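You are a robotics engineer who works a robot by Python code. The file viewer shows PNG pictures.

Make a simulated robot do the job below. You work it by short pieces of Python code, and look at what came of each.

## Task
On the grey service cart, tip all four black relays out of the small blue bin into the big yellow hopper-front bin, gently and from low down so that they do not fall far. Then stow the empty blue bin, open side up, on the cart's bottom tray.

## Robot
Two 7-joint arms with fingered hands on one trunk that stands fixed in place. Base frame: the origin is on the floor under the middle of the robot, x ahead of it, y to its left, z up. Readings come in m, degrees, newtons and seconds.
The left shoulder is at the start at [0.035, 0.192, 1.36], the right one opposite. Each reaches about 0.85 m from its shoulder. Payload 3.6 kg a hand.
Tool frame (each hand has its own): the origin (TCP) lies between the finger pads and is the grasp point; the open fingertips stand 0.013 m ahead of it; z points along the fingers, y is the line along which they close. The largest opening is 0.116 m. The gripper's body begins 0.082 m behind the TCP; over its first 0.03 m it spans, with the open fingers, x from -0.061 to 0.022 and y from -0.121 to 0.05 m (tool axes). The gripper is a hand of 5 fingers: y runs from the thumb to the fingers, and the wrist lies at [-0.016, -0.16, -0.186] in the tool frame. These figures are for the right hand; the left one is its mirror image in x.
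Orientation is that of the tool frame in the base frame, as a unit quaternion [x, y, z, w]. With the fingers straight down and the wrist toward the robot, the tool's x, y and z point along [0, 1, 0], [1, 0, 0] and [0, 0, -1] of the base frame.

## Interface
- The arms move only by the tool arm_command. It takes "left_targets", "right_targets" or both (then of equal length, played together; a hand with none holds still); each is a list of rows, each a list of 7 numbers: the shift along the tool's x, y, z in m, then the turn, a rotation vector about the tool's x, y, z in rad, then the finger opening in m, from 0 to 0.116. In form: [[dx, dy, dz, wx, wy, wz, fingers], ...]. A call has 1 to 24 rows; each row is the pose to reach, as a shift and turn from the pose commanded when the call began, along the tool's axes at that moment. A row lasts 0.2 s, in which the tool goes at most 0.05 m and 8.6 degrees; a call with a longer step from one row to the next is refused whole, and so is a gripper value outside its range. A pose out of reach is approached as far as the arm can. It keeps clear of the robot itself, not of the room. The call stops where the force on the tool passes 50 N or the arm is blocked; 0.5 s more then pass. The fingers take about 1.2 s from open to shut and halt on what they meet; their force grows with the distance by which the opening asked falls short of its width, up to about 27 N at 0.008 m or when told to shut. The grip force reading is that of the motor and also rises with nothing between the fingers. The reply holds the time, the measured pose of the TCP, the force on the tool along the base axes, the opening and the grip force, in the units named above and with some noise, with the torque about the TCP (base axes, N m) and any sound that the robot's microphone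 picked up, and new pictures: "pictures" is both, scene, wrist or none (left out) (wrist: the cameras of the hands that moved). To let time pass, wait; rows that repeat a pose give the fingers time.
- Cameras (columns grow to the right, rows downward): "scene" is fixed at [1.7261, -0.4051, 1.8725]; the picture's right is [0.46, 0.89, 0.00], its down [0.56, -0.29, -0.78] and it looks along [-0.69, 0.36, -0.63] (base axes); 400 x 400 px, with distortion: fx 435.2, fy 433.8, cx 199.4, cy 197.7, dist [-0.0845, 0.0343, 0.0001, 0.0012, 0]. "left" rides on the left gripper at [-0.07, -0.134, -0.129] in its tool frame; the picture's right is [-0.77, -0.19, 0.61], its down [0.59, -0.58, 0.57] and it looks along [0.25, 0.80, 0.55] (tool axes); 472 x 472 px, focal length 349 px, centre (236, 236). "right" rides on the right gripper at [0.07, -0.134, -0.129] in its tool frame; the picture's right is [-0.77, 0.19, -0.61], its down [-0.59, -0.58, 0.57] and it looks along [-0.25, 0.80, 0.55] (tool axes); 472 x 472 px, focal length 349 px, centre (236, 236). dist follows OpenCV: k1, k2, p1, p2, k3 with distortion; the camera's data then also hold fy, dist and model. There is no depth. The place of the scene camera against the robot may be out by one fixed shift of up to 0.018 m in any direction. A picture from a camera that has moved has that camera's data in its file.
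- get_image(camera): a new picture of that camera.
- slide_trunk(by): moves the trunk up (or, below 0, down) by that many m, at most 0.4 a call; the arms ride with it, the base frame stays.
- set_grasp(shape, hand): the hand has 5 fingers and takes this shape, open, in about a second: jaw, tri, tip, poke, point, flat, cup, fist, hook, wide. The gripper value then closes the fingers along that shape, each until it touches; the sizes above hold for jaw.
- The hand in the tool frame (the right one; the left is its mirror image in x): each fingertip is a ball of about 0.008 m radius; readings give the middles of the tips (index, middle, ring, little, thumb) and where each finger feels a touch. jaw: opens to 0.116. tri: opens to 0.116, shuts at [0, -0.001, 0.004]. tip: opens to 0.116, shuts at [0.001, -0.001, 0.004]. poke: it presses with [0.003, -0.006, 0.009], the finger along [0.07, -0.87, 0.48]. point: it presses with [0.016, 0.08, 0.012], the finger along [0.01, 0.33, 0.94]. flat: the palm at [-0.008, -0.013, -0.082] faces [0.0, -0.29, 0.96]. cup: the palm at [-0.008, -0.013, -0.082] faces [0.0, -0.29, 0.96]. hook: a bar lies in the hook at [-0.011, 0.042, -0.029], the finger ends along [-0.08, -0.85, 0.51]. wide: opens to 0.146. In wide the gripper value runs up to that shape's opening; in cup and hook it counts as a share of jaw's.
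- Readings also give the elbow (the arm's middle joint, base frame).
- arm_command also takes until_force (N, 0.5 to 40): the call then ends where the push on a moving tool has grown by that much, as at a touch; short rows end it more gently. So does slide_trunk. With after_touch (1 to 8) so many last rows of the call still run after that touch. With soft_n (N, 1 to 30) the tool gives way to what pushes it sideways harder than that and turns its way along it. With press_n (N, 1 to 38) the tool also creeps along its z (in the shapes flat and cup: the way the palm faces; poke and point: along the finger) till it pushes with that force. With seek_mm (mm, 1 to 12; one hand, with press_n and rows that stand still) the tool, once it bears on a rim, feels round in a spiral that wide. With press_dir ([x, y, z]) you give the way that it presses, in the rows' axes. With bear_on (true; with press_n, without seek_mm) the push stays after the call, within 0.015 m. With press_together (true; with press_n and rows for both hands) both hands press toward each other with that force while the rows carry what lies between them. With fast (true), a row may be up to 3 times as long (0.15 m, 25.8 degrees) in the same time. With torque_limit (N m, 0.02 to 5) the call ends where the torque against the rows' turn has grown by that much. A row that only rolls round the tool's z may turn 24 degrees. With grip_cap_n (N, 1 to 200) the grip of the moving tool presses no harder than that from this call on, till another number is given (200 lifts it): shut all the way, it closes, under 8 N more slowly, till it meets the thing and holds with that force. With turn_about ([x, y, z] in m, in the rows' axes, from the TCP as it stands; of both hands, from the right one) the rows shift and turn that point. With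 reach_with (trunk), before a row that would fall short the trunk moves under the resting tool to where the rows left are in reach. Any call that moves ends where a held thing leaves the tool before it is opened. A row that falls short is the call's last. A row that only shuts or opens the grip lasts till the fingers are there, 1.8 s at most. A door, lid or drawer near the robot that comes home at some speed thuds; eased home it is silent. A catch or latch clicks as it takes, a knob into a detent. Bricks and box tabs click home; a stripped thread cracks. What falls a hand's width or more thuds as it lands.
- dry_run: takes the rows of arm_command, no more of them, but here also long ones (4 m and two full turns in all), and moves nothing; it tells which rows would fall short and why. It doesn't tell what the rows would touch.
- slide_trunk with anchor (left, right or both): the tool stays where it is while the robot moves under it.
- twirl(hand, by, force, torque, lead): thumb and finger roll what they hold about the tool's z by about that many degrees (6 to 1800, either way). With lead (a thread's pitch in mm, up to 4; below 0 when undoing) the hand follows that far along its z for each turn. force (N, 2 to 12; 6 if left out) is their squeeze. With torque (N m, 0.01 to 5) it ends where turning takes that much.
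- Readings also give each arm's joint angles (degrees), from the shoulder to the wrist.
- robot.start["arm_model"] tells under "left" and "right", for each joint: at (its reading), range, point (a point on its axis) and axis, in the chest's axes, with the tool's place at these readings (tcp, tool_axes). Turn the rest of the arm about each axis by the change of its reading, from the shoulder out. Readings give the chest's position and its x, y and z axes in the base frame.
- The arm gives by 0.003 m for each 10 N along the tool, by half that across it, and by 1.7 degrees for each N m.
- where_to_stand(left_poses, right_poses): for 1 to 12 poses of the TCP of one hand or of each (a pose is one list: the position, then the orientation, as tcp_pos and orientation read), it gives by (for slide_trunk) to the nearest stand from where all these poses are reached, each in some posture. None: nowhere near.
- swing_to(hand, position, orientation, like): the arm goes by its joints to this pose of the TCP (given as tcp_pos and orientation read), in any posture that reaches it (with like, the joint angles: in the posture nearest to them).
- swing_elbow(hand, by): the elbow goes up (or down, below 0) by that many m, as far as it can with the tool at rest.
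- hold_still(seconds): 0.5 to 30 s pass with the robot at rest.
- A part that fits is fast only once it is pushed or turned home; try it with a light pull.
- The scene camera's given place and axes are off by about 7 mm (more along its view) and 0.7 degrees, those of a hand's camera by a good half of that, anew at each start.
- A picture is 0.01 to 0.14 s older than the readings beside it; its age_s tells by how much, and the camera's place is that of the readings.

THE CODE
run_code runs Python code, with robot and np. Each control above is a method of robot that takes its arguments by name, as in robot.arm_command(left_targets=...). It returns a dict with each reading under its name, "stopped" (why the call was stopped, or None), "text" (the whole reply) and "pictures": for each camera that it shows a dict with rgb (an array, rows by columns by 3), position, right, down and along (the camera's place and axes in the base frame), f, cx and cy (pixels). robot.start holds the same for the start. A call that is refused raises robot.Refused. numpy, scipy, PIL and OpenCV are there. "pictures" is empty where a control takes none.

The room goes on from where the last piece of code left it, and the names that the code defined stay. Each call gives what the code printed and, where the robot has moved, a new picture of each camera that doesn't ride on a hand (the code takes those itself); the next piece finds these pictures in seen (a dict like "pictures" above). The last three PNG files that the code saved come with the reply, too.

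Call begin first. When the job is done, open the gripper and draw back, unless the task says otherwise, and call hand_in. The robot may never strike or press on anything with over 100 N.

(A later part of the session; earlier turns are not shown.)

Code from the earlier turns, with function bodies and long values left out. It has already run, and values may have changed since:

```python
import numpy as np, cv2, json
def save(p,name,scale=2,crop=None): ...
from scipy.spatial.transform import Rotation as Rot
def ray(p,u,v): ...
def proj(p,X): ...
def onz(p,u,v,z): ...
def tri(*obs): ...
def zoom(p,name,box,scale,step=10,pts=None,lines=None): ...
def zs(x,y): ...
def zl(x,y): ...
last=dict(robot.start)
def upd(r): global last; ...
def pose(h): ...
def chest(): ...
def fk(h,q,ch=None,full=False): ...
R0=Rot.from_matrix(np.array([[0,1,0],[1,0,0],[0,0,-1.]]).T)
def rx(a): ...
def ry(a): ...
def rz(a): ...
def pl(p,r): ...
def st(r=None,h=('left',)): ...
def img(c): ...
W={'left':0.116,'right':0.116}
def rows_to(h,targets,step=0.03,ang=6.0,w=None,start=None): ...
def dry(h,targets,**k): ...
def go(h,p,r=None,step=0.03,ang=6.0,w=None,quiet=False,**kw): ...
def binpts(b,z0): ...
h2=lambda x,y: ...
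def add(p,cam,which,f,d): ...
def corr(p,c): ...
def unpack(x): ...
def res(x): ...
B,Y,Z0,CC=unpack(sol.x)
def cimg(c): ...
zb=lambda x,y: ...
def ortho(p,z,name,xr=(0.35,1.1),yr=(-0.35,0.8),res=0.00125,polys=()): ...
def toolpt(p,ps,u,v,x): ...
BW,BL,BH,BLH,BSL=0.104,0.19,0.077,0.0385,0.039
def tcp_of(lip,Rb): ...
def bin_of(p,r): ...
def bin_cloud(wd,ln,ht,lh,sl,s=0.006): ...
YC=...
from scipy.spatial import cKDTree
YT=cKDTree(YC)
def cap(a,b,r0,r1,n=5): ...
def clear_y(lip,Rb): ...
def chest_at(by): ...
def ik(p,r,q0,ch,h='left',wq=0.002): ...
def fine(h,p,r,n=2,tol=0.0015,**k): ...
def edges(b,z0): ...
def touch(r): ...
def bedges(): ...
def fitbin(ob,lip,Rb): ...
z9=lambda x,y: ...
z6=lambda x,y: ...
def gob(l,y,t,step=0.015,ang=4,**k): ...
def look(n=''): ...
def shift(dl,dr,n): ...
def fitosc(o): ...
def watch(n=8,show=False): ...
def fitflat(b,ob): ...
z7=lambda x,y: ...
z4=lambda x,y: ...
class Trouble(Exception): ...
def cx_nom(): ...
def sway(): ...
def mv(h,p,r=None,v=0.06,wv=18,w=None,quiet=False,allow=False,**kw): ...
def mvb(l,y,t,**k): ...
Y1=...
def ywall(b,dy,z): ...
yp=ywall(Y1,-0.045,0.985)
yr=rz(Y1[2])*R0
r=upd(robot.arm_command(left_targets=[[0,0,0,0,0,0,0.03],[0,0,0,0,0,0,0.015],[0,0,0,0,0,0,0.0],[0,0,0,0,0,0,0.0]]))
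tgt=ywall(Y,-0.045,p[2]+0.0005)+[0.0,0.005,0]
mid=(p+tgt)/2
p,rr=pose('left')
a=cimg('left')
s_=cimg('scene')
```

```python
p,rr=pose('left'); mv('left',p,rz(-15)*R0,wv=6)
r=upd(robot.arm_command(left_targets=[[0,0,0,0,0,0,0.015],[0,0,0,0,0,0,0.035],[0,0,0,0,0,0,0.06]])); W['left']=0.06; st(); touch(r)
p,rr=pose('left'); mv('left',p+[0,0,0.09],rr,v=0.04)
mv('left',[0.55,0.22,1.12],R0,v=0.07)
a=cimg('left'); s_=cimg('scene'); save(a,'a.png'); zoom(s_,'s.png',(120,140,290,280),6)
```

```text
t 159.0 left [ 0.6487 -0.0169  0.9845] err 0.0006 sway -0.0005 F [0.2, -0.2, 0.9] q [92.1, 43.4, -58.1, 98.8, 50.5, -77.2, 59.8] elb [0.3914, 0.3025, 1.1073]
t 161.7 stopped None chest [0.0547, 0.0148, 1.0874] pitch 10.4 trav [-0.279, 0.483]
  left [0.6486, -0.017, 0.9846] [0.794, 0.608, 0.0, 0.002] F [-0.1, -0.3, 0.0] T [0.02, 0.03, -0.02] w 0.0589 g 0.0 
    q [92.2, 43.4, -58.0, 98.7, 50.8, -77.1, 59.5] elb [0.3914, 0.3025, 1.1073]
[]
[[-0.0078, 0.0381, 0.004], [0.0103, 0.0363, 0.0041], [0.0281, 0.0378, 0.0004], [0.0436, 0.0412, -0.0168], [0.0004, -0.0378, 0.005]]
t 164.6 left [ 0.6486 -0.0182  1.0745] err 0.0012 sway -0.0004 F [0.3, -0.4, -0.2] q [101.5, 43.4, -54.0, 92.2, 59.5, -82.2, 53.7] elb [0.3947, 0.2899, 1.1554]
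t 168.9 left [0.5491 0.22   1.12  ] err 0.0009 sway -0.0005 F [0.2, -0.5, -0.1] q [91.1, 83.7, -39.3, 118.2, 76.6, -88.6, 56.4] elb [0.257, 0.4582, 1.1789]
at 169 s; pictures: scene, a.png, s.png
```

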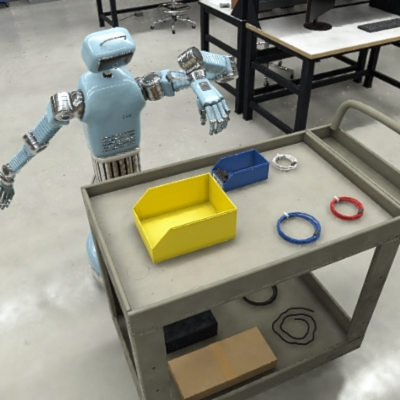

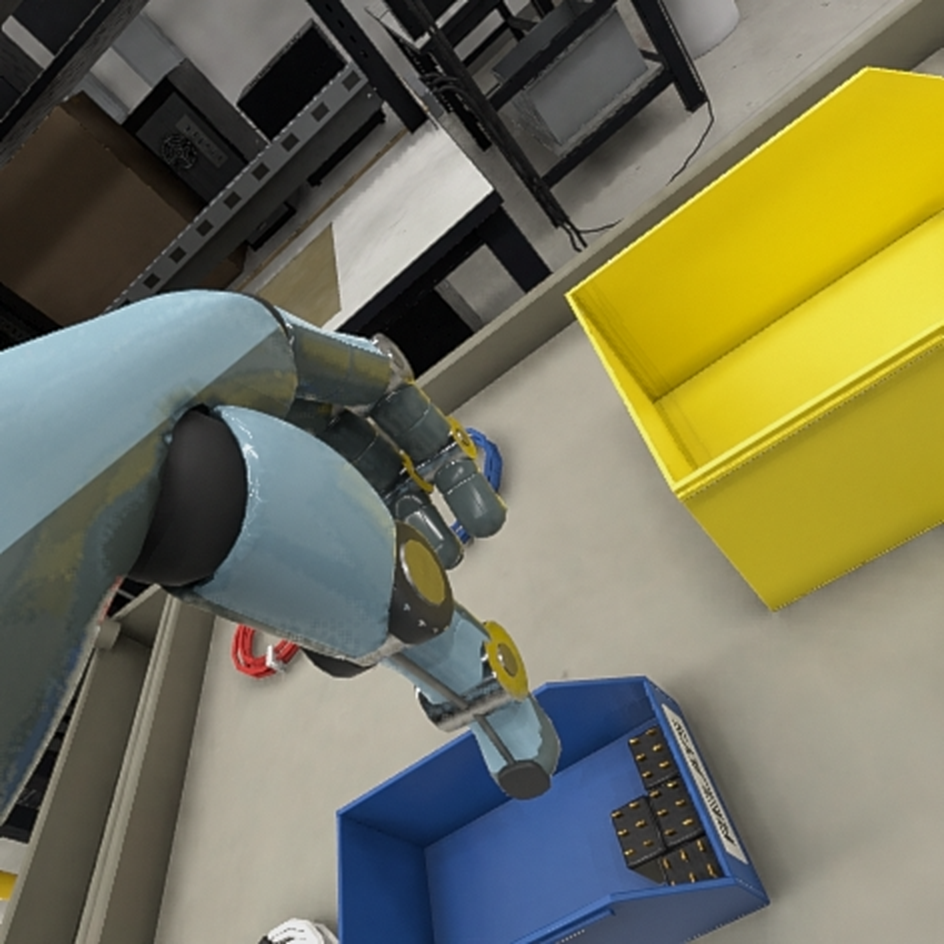

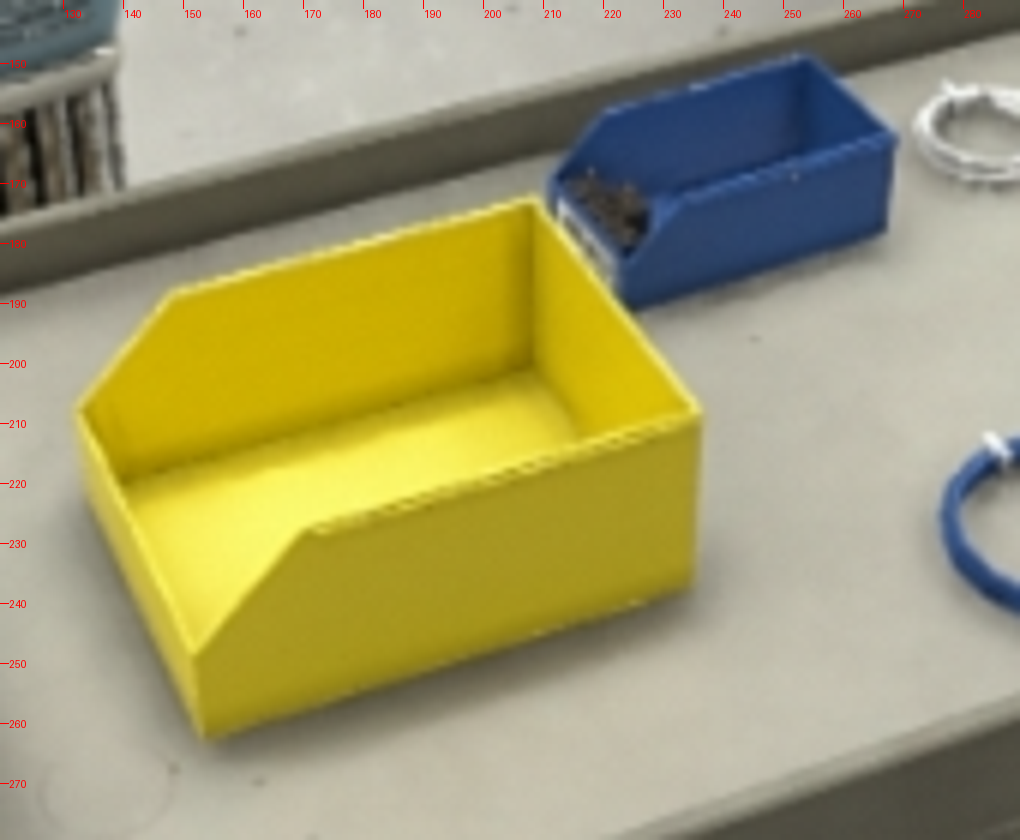

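```python
Y2=fitflat(Y,[(a,'bt_near',h2(677,494)),(a,'bb_near',h2(773,611)),(a,'bt_far',h2(565,295)),(a,'sl_far',h2(868,67)),
 (s_,'bt_near',zs(538,195)),(s_,'bt_far',zs(702,409)),(s_,'bb_far',zs(694,585)),(s_,'sl_near',zs(173,289)),(s_,'lip_near',zs(77,410)),(s_,'lip_far',zs(196,657)),(s_,'fb_far',zs(205,742)),(s_,'sl_far',zs(305,529))])
print('yellow off by',Y2[:3]-Y[:3])
B2=fitflat(np.r_[.585,.34,0,B[3:]],[(a,'bt_far',h2(337,813)),(a,'sl_far',h2(547,682)),(a,'lip_far',h2(645,675)),(a,'fb_near',h2(770,903)),(a,'sl_near',h2(611,897)),
 (s_,'bt_near',zs(808,55)),(s_,'bt_far',zs(899,136)),(s_,'bb_far',zs(887,231)),(s_,'sl_near',zs(604,108)),(s_,'lip_near',zs(547,178))])
def setY(b):
    global YC,YT
    YC=np.vstack([bin_cloud(b[3]+0.004,*b[4:],s=0.004),bin_cloud(b[3]-0.008,b[4]-0.008,*b[5:],s=0.004)+[0,0.004,0.002]])-[0,b[4]/2,0]
    YC=rz(b[2]).apply(YC)+[b[0],b[1],Z0]; YT=cKDTree(YC)
setY(Y2)
G_p=np.array([0.001,0.1426,0.019]); G_r=rx(-44)*R0
for yaw,lx in ((-15,.765),(-20,.768),(-25,.772)):
  for th,lz in ((45,1.02),(75,.96),(110,.925),(125,.925),(135,.935)):
    lip=[lx,0.06,lz]; Rb=rz(yaw)*rx(th); p,r=tcp_of(lip,Rb); w=p+r.apply([.016,-.16,-.186])
    ds=[round(float(np.linalg.norm(w-(chest_at(b)[0]+[0,0.015,0]+chest_at(b)[1]@[.03,.192,0]))),3) for b in (-.2,-.27,-.32,-.38)]
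    print(yaw,th,[float(x) for x in clear_y(lip,Rb)[::2]],'wrist',w,ds)
```

```text
[ 0.7504  0.0198 -4.1153] rms 0.5405093777840567
yellow off by [-0.0006 -0.0019 -4.2579]
[ 0.589   0.3349 -1.1989] rms 0.4757202577314741
-15 45 [0.11, 0.028] wrist [0.6373 0.1979 1.3205] [0.596, 0.602, 0.609, 0.622]
-15 75 [0.079, 0.027] wrist [0.595  0.0398 1.2703] [0.568, 0.569, 0.574, 0.583]
-15 110 [0.044, 0.03] wrist [ 0.5519 -0.121   1.1428] [0.587, 0.574, 0.569, 0.566]
-15 125 [0.023, 0.031] wrist [ 0.5393 -0.1679  1.0758] [0.61, 0.59, 0.578, 0.569]
-15 135 [0.014, 0.032] wrist [ 0.5336 -0.1891  1.0351] [0.625, 0.601, 0.586, 0.573]
-20 45 [0.11, 0.022] wrist [0.6528 0.2085 1.3205] [0.611, 0.616, 0.623, 0.635]
-20 75 [0.078, 0.021] wrist [0.5969 0.0547 1.2703] [0.565, 0.567, 0.571, 0.581]
-20 110 [0.046, 0.025] wrist [ 0.5399 -0.1018  1.1428] [0.567, 0.554, 0.548, 0.546]
-20 125 [0.017, 0.027] wrist [ 0.5233 -0.1474  1.0758] [0.585, 0.564, 0.553, 0.544]
-20 135 [0.007, 0.028] wrist [ 0.5158 -0.168   1.0351] [0.599, 0.574, 0.559, 0.546]
-25 45 [0.11, 0.016] wrist [0.6702 0.218  1.3205] [0.628, 0.632, 0.639, 0.649]
-25 75 [0.077, 0.014] wrist [0.601  0.0696 1.2703] [0.566, 0.567, 0.571, 0.581]
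-25 110 [0.046, 0.02] wrist [ 0.5307 -0.0813  1.1428] [0.548, 0.535, 0.529, 0.528]
-25 125 [0.013, 0.022] wrist [ 0.5102 -0.1253  1.0758] [0.561, 0.54, 0.529, 0.52]
-25 135 [0.001, 0.023] wrist [ 0.5009 -0.1452  1.0351] [0.573, 0.548, 0.533, 0.52]
at 169 s; pictures: none, as the robot has not moved
```

```python
r=upd(robot.set_grasp(shape='wide',hand='left')); W['left']=0.104
r=upd(robot.slide_trunk(by=-0.05,anchor='left')); st(h=('left','right')); o=watch(4)
POUR=[([0.60,0.22,1.075],0,0),([0.69,0.12,1.075],0,20),([0.745,0.045,1.03],-4,45),([0.757,0.05,0.96],-13,75),([0.765,0.06,0.925],-18,95),([0.77,0.065,0.922],-20,110),([0.772,0.065,0.925],-20,122),([0.775,0.065,0.938],-20,135)]
print(dry('left',[tcp_of(l,rz(y)*rx(t)) for l,y,t in POUR]))
def pathclear(Pth):
    for (l0,y0,t0),(l1,y1,t1) in zip(Pth,Pth[1:]):
        p0,r0=tcp_of(l0,rz(y0)*rx(t0)); p1,r1=tcp_of(l1,rz(y1)*rx(t1)); dv=(r0.inv()*r1).as_rotvec()
        c=np.array([clear_y(*bin_of(p0+(p1-p0)*s,r0*Rot.from_rotvec(dv*s)))[::2] for s in np.linspace(0,1,7)]); print(t0,t1,c.min(0))
pathclear(POUR)
for l,y,t in POUR[:4]:
    mvb(np.array(l)+[0,0,0.01],y,t,v=0.05,wv=12)
```

```text
t 171.3 stopped None chest [0.0713, 0.0141, 1.037] pitch 13.6 trav [-0.229, 0.533]
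  left [0.5499, 0.2203, 1.1214] [0.706, 0.708, -0.001, 0.002] F [-0.4, -0.7, 0.3] T [0.01, -0.04, 0.01] w 0.1449 g 0.0 
    q [101.3, 83.1, -37.0, 113.9, 80.8, -96.0, 53.8] elb [0.2787, 0.4486, 1.1465]
  right [-0.3126, -0.5797, 0.4282] [-0.511, 0.721, -0.468, -0.009] F [0.6, 0.2, -0.1] T [0.02, 0.0, -0.03] w 0.1157 g 0.0 
    q [-29.3, 20.4, 60.4, 18.9, -89.3, 20.6, -109.0] elb [-0.1136, -0.2981, 0.8257]
t 171.8 rms 0.0000 T 2.29 mean 0.071 amp 0.0001 left [0.5484 0.2207 1.121 ] [0.0008 0.0005 0.0006]
every row is in reach
left fingertips at the last pose, as now bent (base frame): [[0.811, -0.076, 1.014], [0.81, -0.076, 1.033], [0.809, -0.081, 1.051], [0.797, -0.101, 1.067], [0.66, -0.02, 1.023]]
0 20 [0.144 0.027]
20 45 [0.12  0.012]
45 75 [0.081 0.036]
75 95 [0.05  0.029]
95 110 [0.044 0.024]
110 122 [0.025 0.023]
122 135 [0.012 0.021]
t 177.7 left [0.5999 0.3623 1.1037] err 0.0012 sway -0.0015 F [-0.1, -0.8, 0.2] q [64.1, 105.0, -31.6, 84.3, 133.7, -54.1, 20.0] elb [0.1678, 0.4962, 1.1286]
   lip [0.5988 0.2197 1.0845] eul [ 0.1  0.1 -0. ]
t 181.4 left [0.6924 0.2478 1.1523] err 0.0016 sway -0.0015 F [0.2, 0.8, 0.5] q [102.1, 74.0, -42.6, 74.6, 87.4, -75.9, 37.6] elb [0.3204, 0.4184, 1.1364]
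   lip [0.691  0.1203 1.0856] eul [20.  -0.2 -0.3]
t 184.6 left [0.7519 0.1326 1.1533] err 0.0011 sway -0.0028 F [-0.7, -0.2, -0.9] q [120.1, 47.9, -58.1, 55.2, 69.3, -81.3, 28.8] elb [0.3855, 0.2863, 1.1842]
   lip [0.7452 0.0457 1.0388] eul [45.1  0.  -3.7]
t 187.8 left [0.7623 0.0659 1.1125] err 0.0020 sway -0.0028 F [0.0, -0.1, 0.1] q [122.3, 36.0, -69.1, 57.9, 56.1, -81.9, 20.0] elb [0.4026, 0.2188, 1.1796]
   lip [0.7568 0.0484 0.9698] eul [ 75.1   0.2 -13. ]
at 188 s; pictures: scene
```

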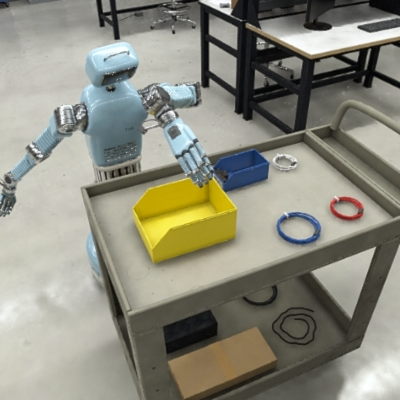

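```python
for l,y,t in POUR[4:]:
    mvb(np.array(l)+[0,0,0.02],y,t,v=0.05,wv=12)
o=watch(4)
a=cimg('left'); s_=cimg('scene'); zoom(a,'a.png',(0,0,472,472),2,step=50,lines=edges(Y2,Z0)); zoom(s_,'s.png',(60,40,290,280),4)
```

```text
t 190.0 left [0.7557 0.0287 1.0856] err 0.0013 sway -0.0027 F [-0.6, 1.0, -0.3] q [122.7, 31.2, -79.1, 66.5, 46.5, -83.4, 20.7] elb [0.4036, 0.1927, 1.1728]
   lip [0.7647 0.0578 0.945 ] eul [ 94.6  -0.2 -18. ]
t 191.7 left [0.7488 0.0033 1.0694] err 0.0014 sway -0.0028 F [-0.2, -0.2, 0.2] q [123.0, 25.3, -86.2, 68.8, 38.3, -86.5, 19.8] elb [0.4076, 0.1619, 1.161]
   lip [0.7711 0.0665 0.9421] eul [110.2  -0.1 -20.2]
t 193.1 left [ 0.7413 -0.0221  1.0563] err 0.0008 sway -0.0028 F [0.1, -0.6, 1.0] q [122.9, 18.1, -92.1, 66.0, 32.9, -89.7, 18.0] elb [0.4065, 0.1243, 1.1465]
   lip [0.7713 0.0648 0.9456] eul [122.1   0.4 -20.1]
t 194.6 left [ 0.7371 -0.0413  1.0444] err 0.0018 sway -0.0027 F [-0.6, -1.3, 1.0] q [121.8, 11.0, -98.7, 61.8, 27.0, -91.8, 15.7] elb [0.4006, 0.0924, 1.1224]
   lip [0.7753 0.0662 0.9567] eul [134.9  -0.3 -19.8]
t 195.1 rms 0.0000 T 1.10 mean 0.069 amp 0.0002 left [ 0.737  -0.0417  1.0444] [0.     0.0001 0.0001]
at 197 s; pictures: scene, a.png, s.png
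```

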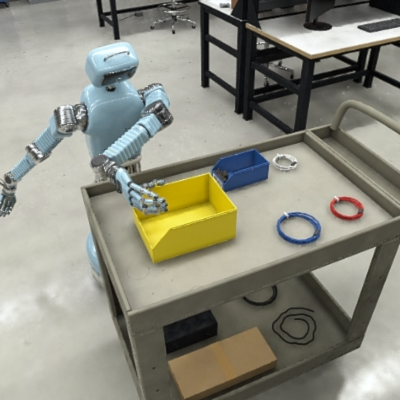

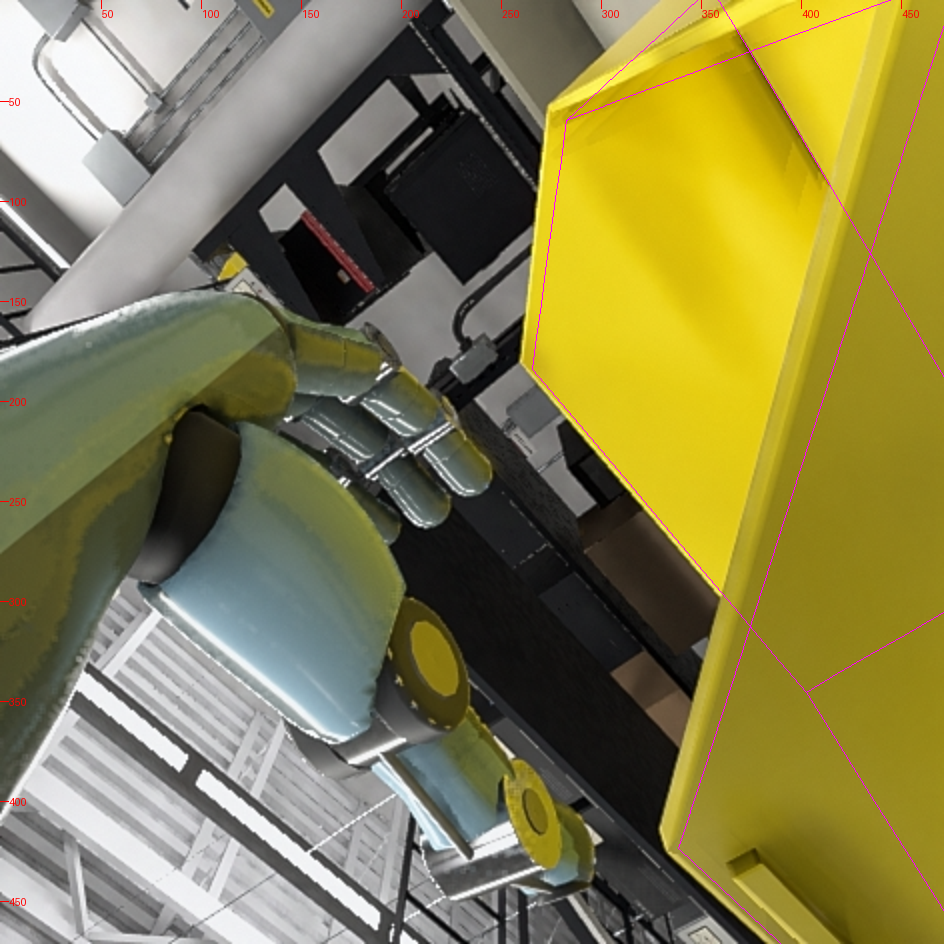

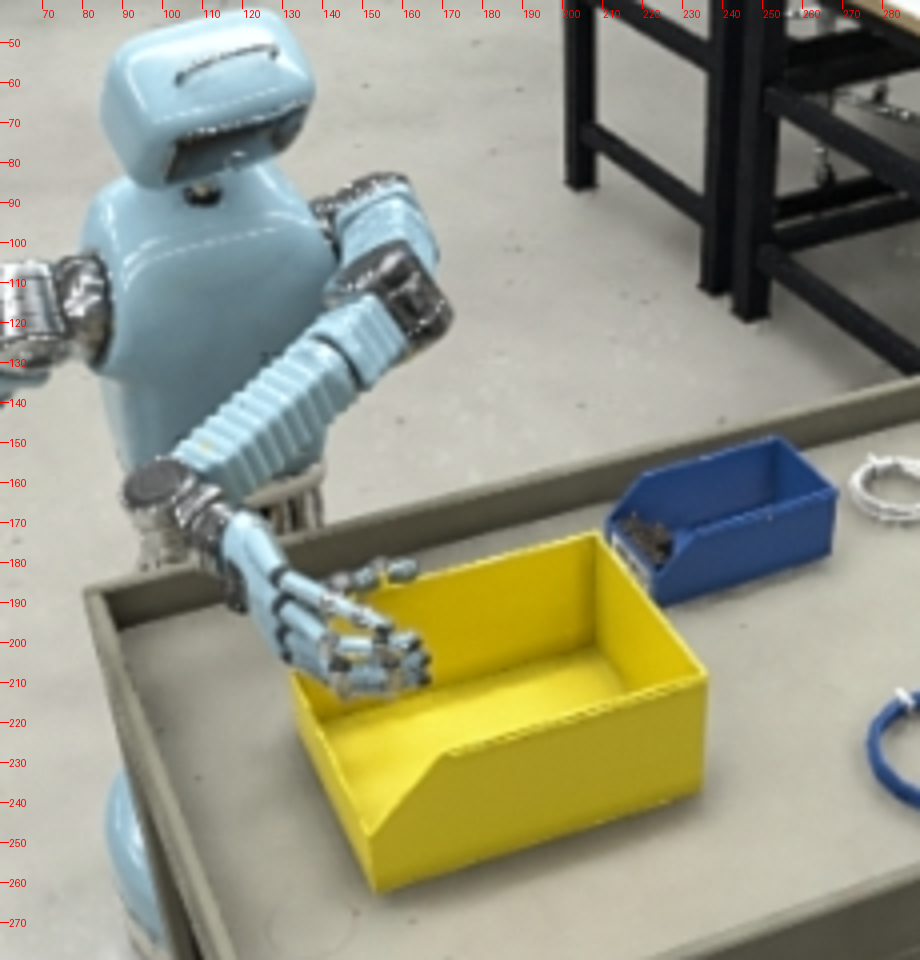

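```python
for l,y,t in [POUR[5],POUR[3],POUR[2],POUR[1]]:
    mvb(np.array(l)+[0,0,0.02],y,t,v=0.06,wv=15,quiet=True)
W['left']=0.146
G_p=np.array([0.0,BL-0.048,BH-0.021-BLH]); G_r=rx(-42)*R0
Rb0=rz(B2[2]); lip0=np.array([B2[0],B2[1],Z0])+Rb0.apply([0,-BL/2,BLH]); gp,gr=tcp_of(lip0,Rb0); print(gp)
print(dry('left',[(gp+[0,0.02,0.12],gr),(gp+[0,0.01,0.055],gr),(gp,gr)]))
mv('left',gp+[0,0.015,0.13],gr); mv('left',gp+[0,0.008,0.055],gr,v=0.04)
a=cimg('left'); s_=cimg('scene'); zoom(a,'a.png',(0,0,472,472),2,step=50,lines=edges(B2,Z0))
zoom(s_,'s.png',(190,80,310,200),7,lines=edges(B2,Z0),pts=pose('left')[0]+pose('left')[1].apply(np.array(last['left_fingertips'])))
```

```text
lip [0.7697 0.0645 0.9426] eul [110.3  -0.  -20.1]
   lip [0.7593 0.05   0.9811] eul [ 74.8   0.  -12.6]
   lip [0.7429 0.0454 1.0503] eul [45.1 -0.1 -4.3]
   lip [0.6896 0.12   1.0938] eul [20.1  0.2 -0.1]
[0.59   0.3819 0.9405]
every row is in reach
left fingertips at the last pose, as now bent (base frame): [[0.648, 0.371, 0.943], [0.649, 0.385, 0.93], [0.651, 0.401, 0.922], [0.653, 0.425, 0.924], [0.528, 0.38, 0.938]]
t 210.7 left [0.5891 0.3974 1.0711] err 0.0012 sway -0.0027 F [0.3, -0.4, -0.6] q [49.6, 109.7, -28.1, 82.3, 146.5, -51.2, 5.3] elb [0.1477, 0.4982, 1.1408]
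t 213.2 left [0.5895 0.3908 0.9942] err 0.0016 sway -0.0027 F [-0.4, 0.3, 0.4] q [42.4, 110.8, -34.5, 88.7, 157.5, -40.1, -7.5] elb [0.1462, 0.5001, 1.1391]
at 213 s; pictures: scene, a.png, s.png
```

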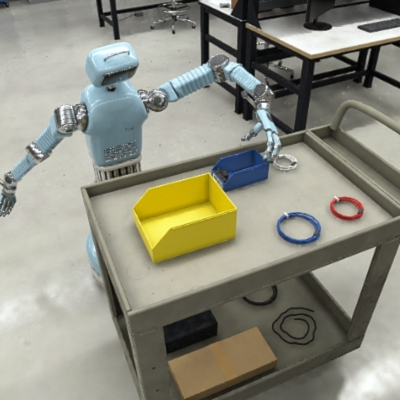

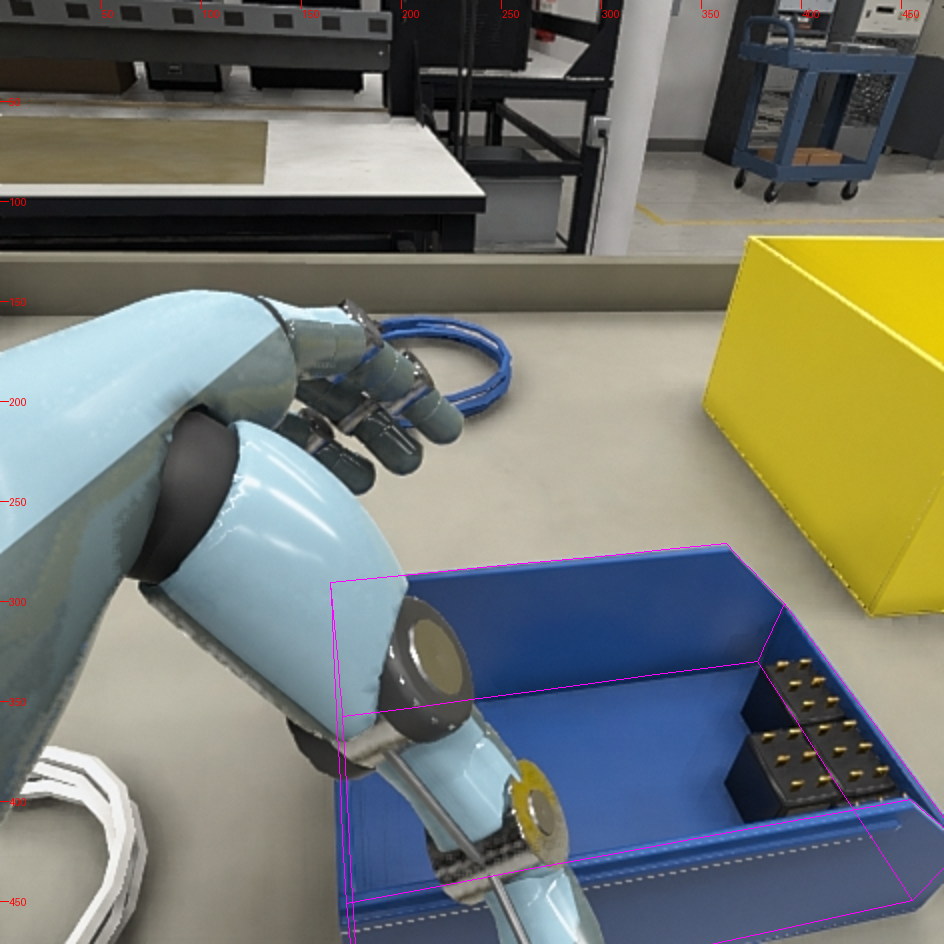

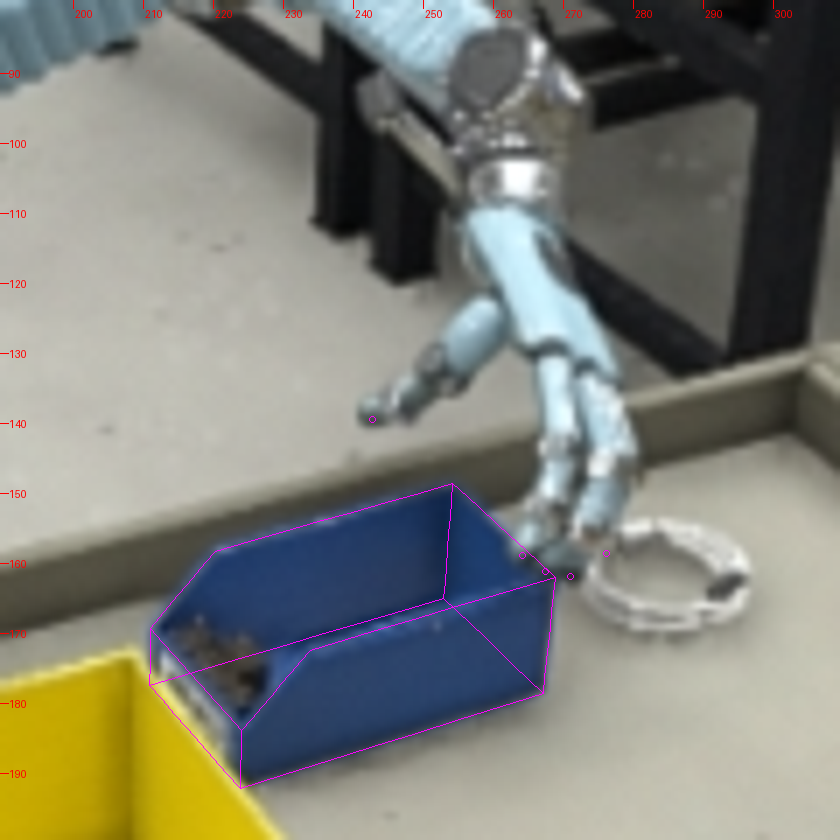

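```python
gp2=gp+[-0.003,0,0.001]
r=mv('left',gp2,gr,v=0.02,until_force=4)
r=upd(robot.arm_command(left_targets=[[0,0,0,0,0,0,0.12],[0,0,0,0,0,0,0.108],[0,0,0,0,0,0,0.085],[0,0,0,0,0,0,0.085]])); W['left']=0.085; st(); touch(r)
p,rr=pose('left'); r=mv('left',p+[0,0,0.03],rr,v=0.025); touch(r)
r=mv('left',p+[0.0,0,0.15],rr,v=0.05); o=watch(3)
a=cimg('left'); s_=cimg('scene'); zoom(a,'a.png',(0,0,472,472),2,step=50,lines=bedges())
zoom(s_,'s.png',(190,80,290,180),9,lines=bedges())
```

```text
t 216.6 left [0.5869 0.3801 0.9418] err 0.0018 sway -0.0028 F [0.1, 1.2, 0.3] q [25.7, 109.4, -25.1, 92.4, 164.2, -32.7, -16.7] elb [0.1467, 0.5054, 1.1271]
t 218.9 stopped None chest [0.0691, 0.0149, 1.038] pitch 13.6 trav [-0.23, 0.532]
  left [0.5852, 0.3662, 0.9432] [0.668, 0.652, -0.255, 0.252] F [1.3, 1.4, 1.4] T [0.09, -0.06, 0.01] w 0.1106 g 8.2 
    q [26.0, 109.8, -24.9, 95.3, 162.5, -30.1, -14.2] elb [0.1447, 0.5022, 1.1308]
['left_touch: [-, -, [0.0285, 0.054, -0.0005], [0.0422, 0.055, -0.0266], [0.0008, -0.0509, -0.022]]']
[[-0.0086, 0.0614, 0.0066], [0.0098, 0.0625, 0.0052], [0.0286, 0.06, -0.0008], [0.044, 0.0667, -0.0198], [-0.0003, -0.0616, 0.0039]]
t 220.6 left [0.5865 0.3663 0.9726] err 0.0014 sway -0.0027 F [0.7, 0.8, -3.4] q [27.3, 112.4, -23.4, 94.6, 161.6, -32.7, -10.5] elb [0.1415, 0.4926, 1.1472]
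['left_touch: [[-0.008, 0.0522, 0.0047], [0.0104, 0.0531, 0.0043], [0.0282, 0.0539, -0.0012], [0.0421, 0.0547, -0.0258], [-0.0001, -0.052, 0.0043]]']
[[-0.0079, 0.0579, 0.0053], [0.0094, 0.0582, 0.0054], [0.0279, 0.0585, -0.001], [0.044, 0.0667, -0.0198], [-0.0002, -0.0578, 0.0038]]
t 223.7 left [0.5868 0.3656 1.0922] err 0.0020 sway -0.0015 F [0.1, 1.2, -1.5] q [39.6, 107.1, -10.1, 85.7, 136.7, -53.0, 16.1] elb [0.1508, 0.5021, 1.1362]
t 224.2 rms 0.0000 T 1.11 mean 0.071 amp 0.0000 left [0.5869 0.3657 1.092 ] [0. 0. 0.]
at 225 s; pictures: scene, a.png, s.png
```

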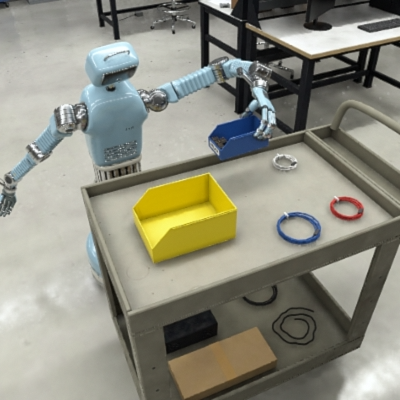

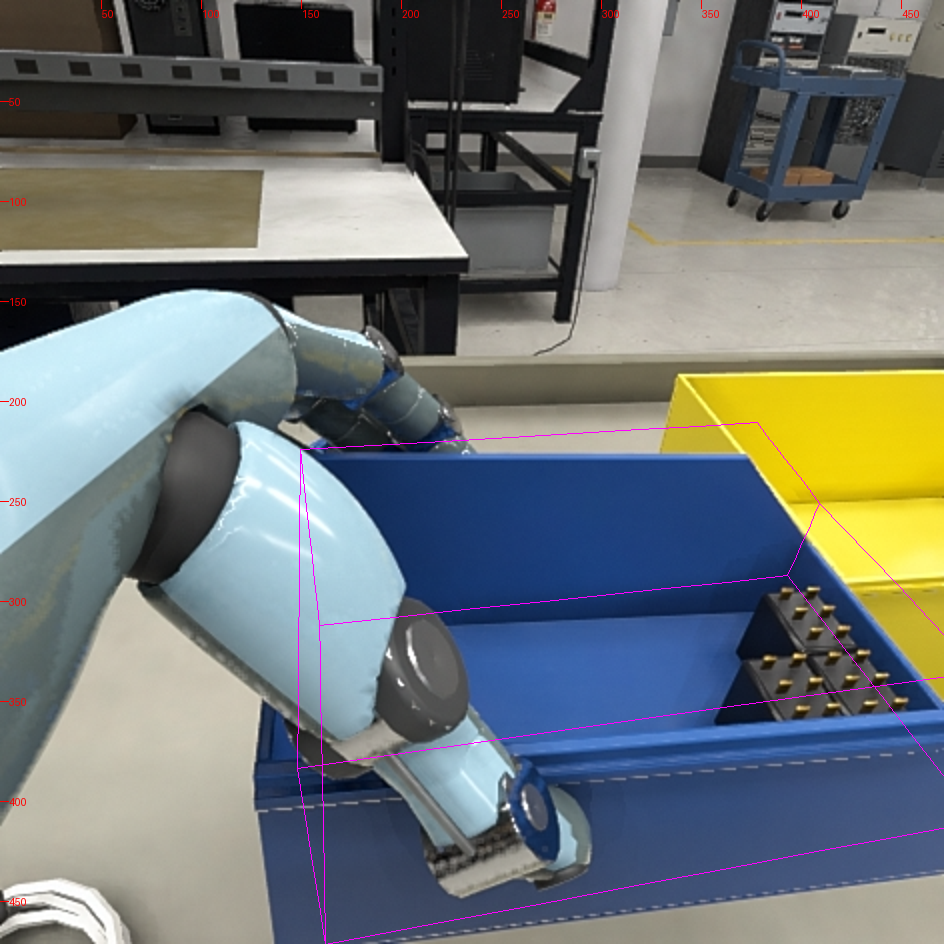

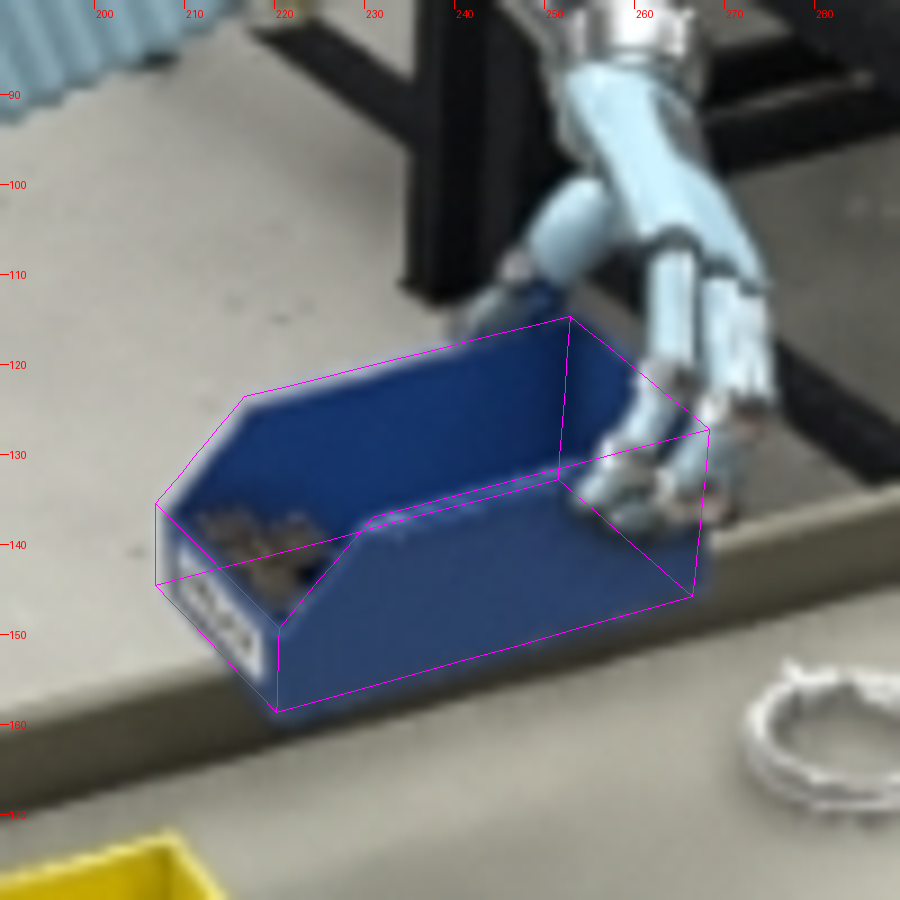

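```python
z9=lambda x,y:(190+x/9-.5,80+y/9-.5)
ob=[(a,'sl_far',h2(750,454)),(a,'lip_far',h2(808,541)),(a,'bt_near',h2(255,778)),
(s_,'fb_far',z9(283,722)),(s_,'lip_far',z9(284,632)),(s_,'lip_near',z9(163,512)),(s_,'sl_near',z9(248,403)),(s_,'sl_far',z9(372,520)),(s_,'bb_far',z9(703,598))]
ps=pose('left'); lip,Rb=fitbin(ob,*bin_of(*ps))
G_r=Rb.inv()*ps[1]; G_p=Rb.inv().apply(ps[0]-lip); print(G_p,(G_r*R0.inv()).as_euler('xyz',degrees=True),lip,Rb.as_euler('xyz',degrees=True))
POUR=[([0.60,0.22,1.075],0,0),([0.69,0.12,1.08],0,20),([0.735,0.06,1.065],-2,35),([0.748,0.045,1.02],-5,50),([0.757,0.05,0.96],-13,75),([0.765,0.06,0.925],-18,95),([0.77,0.06,0.922],-20,110),([0.773,0.06,0.925],-20,122),([0.777,0.06,0.94],-20,135)]
pathclear(POUR); print(dry('left',[tcp_of(l,rz(y)*rx(t)) for l,y,t in POUR]))
zoom(a,'a.png',(0,0,472,472),2,step=50,lines=bedges())
```

```text
dx [-0.0082  0.0081 -0.0102] drot [ 3.2616  0.3773 -2.0483] rms 0.4244510742277971
[0.0034 0.1356 0.0201] [-45.2676  -0.3187   2.0579] [0.5754 0.2318 1.0646] [ 3.1261  0.4476 -3.347 ]
0 20 [0.141 0.03 ]
20 35 [0.131 0.028]
35 50 [0.117 0.035]
50 75 [0.077 0.036]
75 95 [0.045 0.029]
95 110 [0.039 0.023]
110 122 [0.021 0.021]
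122 135 [0.014 0.019]
every row is in reach
left fingertips at the last pose, as now bent (base frame): [[0.797, -0.06, 1.017], [0.798, -0.061, 1.035], [0.796, -0.066, 1.053], [0.796, -0.086, 1.069], [0.69, -0.019, 1.022]]
at 225 s; pictures: scene, a.png
```

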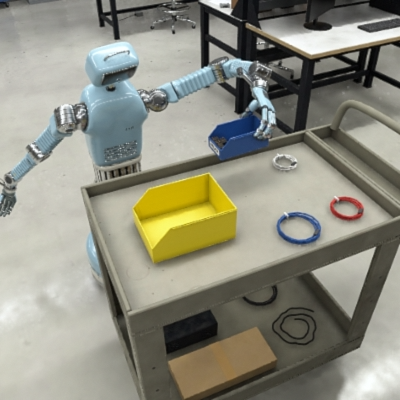

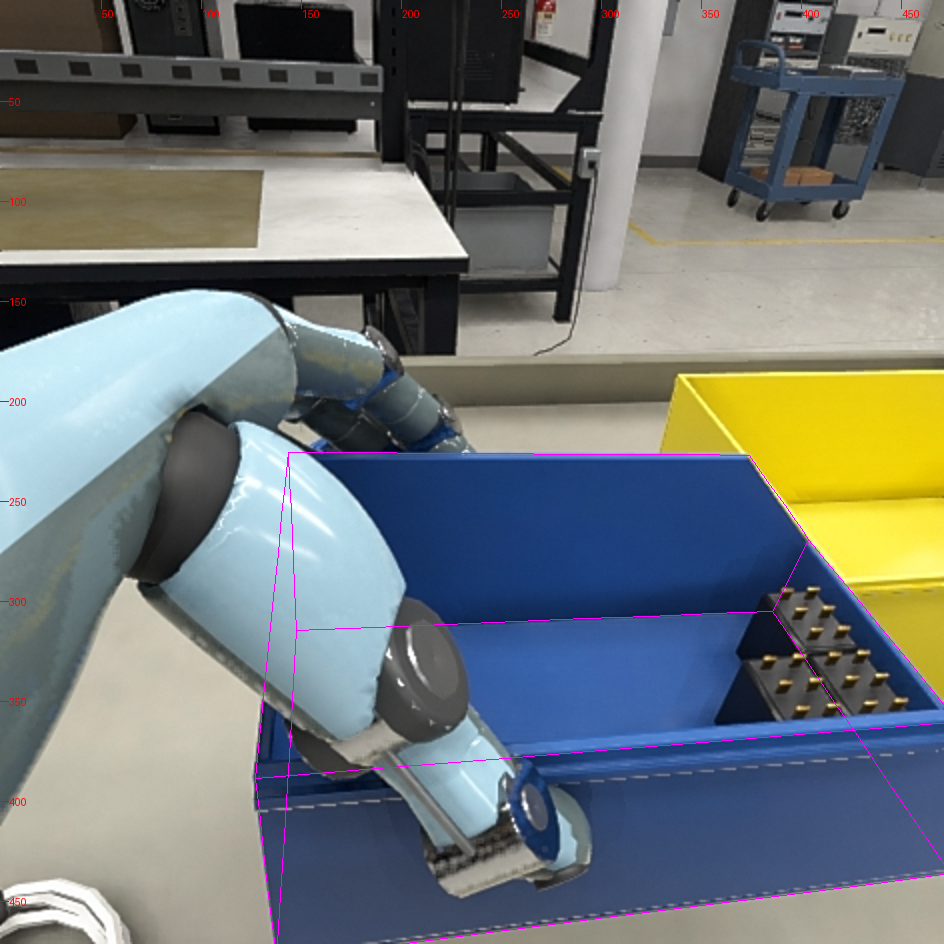

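```python
def look2():
    a=cimg('left'); s_=cimg('scene'); zoom(a,'a.png',(0,0,472,472),2,step=50,lines=bedges()); zoom(s_,'s.png',(110,110,260,275),6,lines=None); return a,s_
for l,y,t in POUR[:4]:
    mvb(l,y,t,v=0.045,wv=10)
touch(last); a,s_=look2()
```

```text
t 226.5 left [0.603  0.3576 1.0955] err 0.0021 sway -0.0013 F [-0.7, -0.6, -1.4] q [44.4, 103.9, -12.4, 87.3, 130.5, -50.5, 24.4] elb [0.1659, 0.5036, 1.1171]
   lip [0.5993 0.222  1.0758] eul [-0.2 -0.1 -0.1]
t 230.3 left [0.6934 0.2377 1.1445] err 0.0029 sway -0.0012 F [-0.2, -0.4, -2.3] q [96.9, 72.6, -36.4, 79.2, 81.9, -76.3, 43.2] elb [0.3212, 0.4221, 1.1239]
   lip [0.6912 0.1171 1.0792] eul [20.  -0.2  0.4]
t 232.9 left [0.7416 0.1602 1.1598] err 0.0010 sway -0.0012 F [0.5, 0.9, -2.1] q [112.2, 54.5, -46.5, 63.1, 69.2, -81.8, 35.4] elb [0.3793, 0.3283, 1.1594]
   lip [0.7339 0.0607 1.0657] eul [34.9  0.1 -2.4]
t 234.8 left [0.7579 0.116  1.1366] err 0.0004 sway -0.0012 F [-0.5, 0.4, -1.4] q [116.2, 45.3, -53.8, 59.5, 60.9, -82.8, 30.8] elb [0.397, 0.2772, 1.1694]
   lip [0.7479 0.0447 1.0199] eul [49.9  0.2 -4.9]
['left_touch: [[-0.0084, 0.0529, 0.0054], [0.0108, 0.0533, 0.0036], [0.0274, 0.054, -0.0005], [0.0432, 0.055, -0.0257], [-0.0009, -0.0519, 0.004]]']
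[[-0.0081, 0.0569, 0.0054], [0.01, 0.0582, 0.0046], [0.0279, 0.0585, -0.001], [0.0456, 0.0676, -0.0206], [-0.0017, -0.0582, 0.0044]]
at 235 s; pictures: scene, a.png, s.png
```

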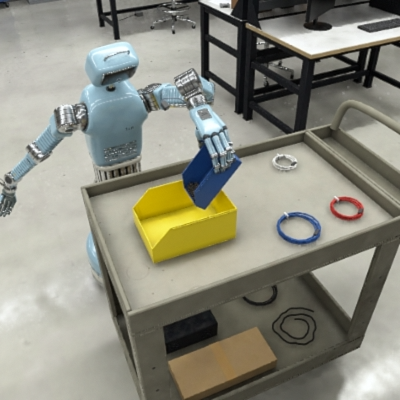

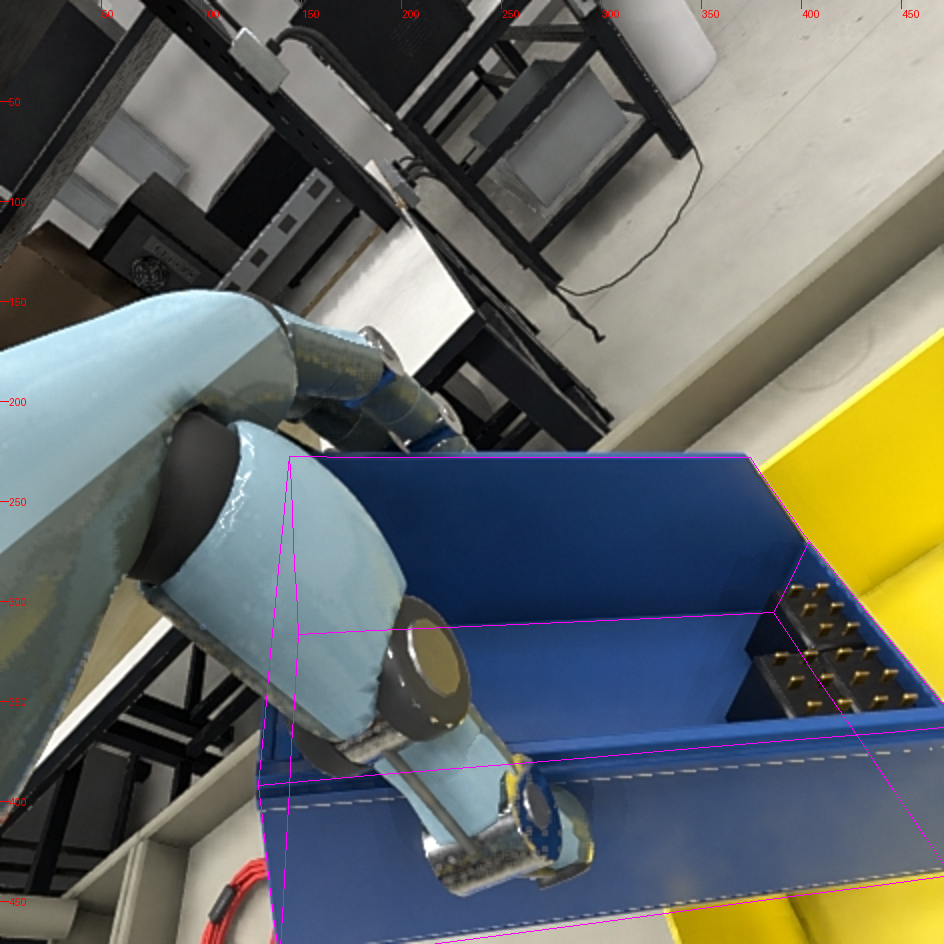

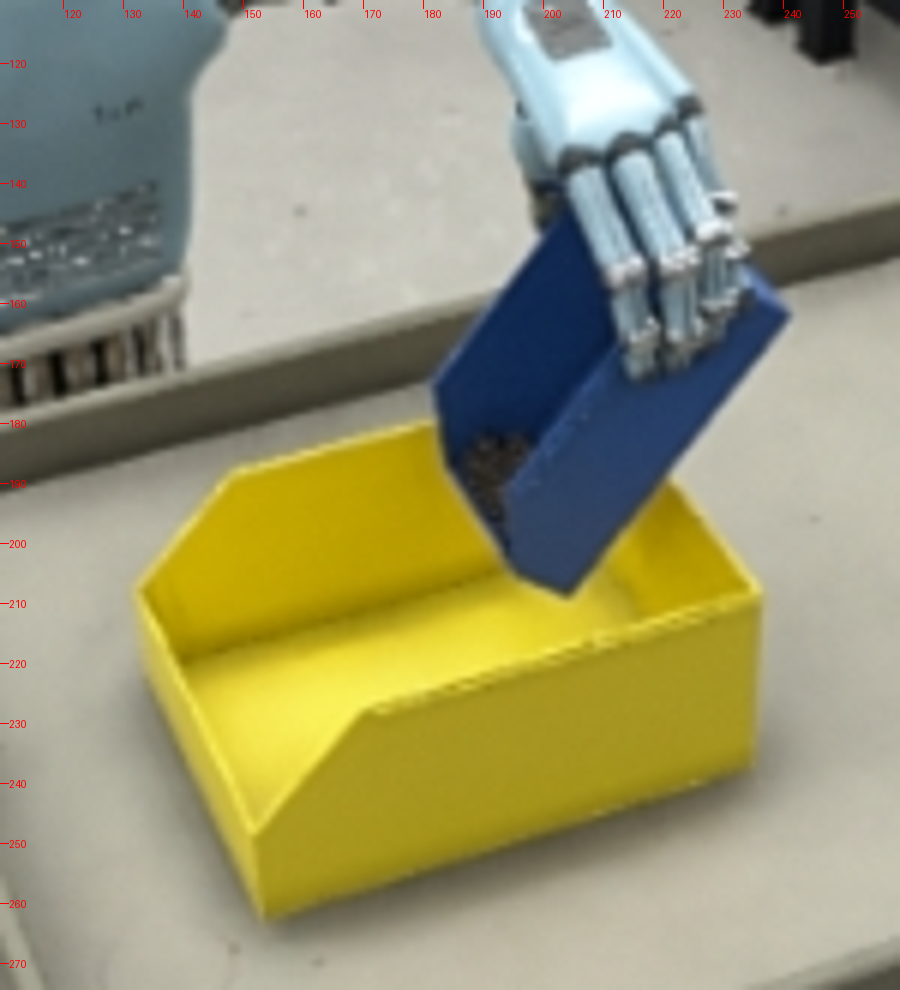

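```python
mvb([0.757,0.05,0.96],-13,72,v=0.035,wv=9)
mvb([0.765,0.06,0.913],-17,92,v=0.03,wv=8)
st(); touch(last); a,s_=look2()
```

```text
t 238.7 left [0.766  0.072  1.0959] err 0.0011 sway -0.0012 F [0.6, -0.2, -3.1] q [116.9, 38.7, -63.8, 63.6, 52.5, -81.5, 24.3] elb [0.4054, 0.2404, 1.1595]
   lip [0.7572 0.0503 0.9608] eul [ 71.9   0.2 -12.6]
t 241.8 left [0.7599 0.0363 1.046 ] err 0.0023 sway -0.0013 F [-0.5, -1.1, -2.7] q [115.9, 32.8, -74.9, 71.1, 40.6, -83.5, 25.6] elb [0.4155, 0.2091, 1.1393]
   lip [0.7641 0.062  0.9114] eul [ 92.5   0.  -17. ]
t 241.8 stopped None chest [0.0707, 0.0136, 1.0381] pitch 13.5 trav [-0.23, 0.532]
  left [0.7599, 0.0363, 1.046] [0.734, 0.548, 0.332, -0.224] F [-0.5, -1.1, -2.7] T [-0.12, 0.02, -0.04] w 0.1005 g 27.7 
    q [115.9, 32.8, -74.9, 71.1, 40.6, -83.5, 25.6] elb [0.4155, 0.2091, 1.1393]
['left_touch: [[-0.0089, 0.053, 0.0054], [0.0107, 0.0527, 0.0032], [0.0273, 0.0544, -0.001], [0.0423, 0.0548, -0.0261], [-0.0004, -0.0527, 0.0044]]']
[[-0.0088, 0.0567, 0.0054], [0.01, 0.0582, 0.0046], [0.0278, 0.0595, -0.001], [0.0436, 0.067, -0.0208], [0.0003, -0.0583, 0.0041]]
at 242 s; pictures: scene, a.png, s.png
```

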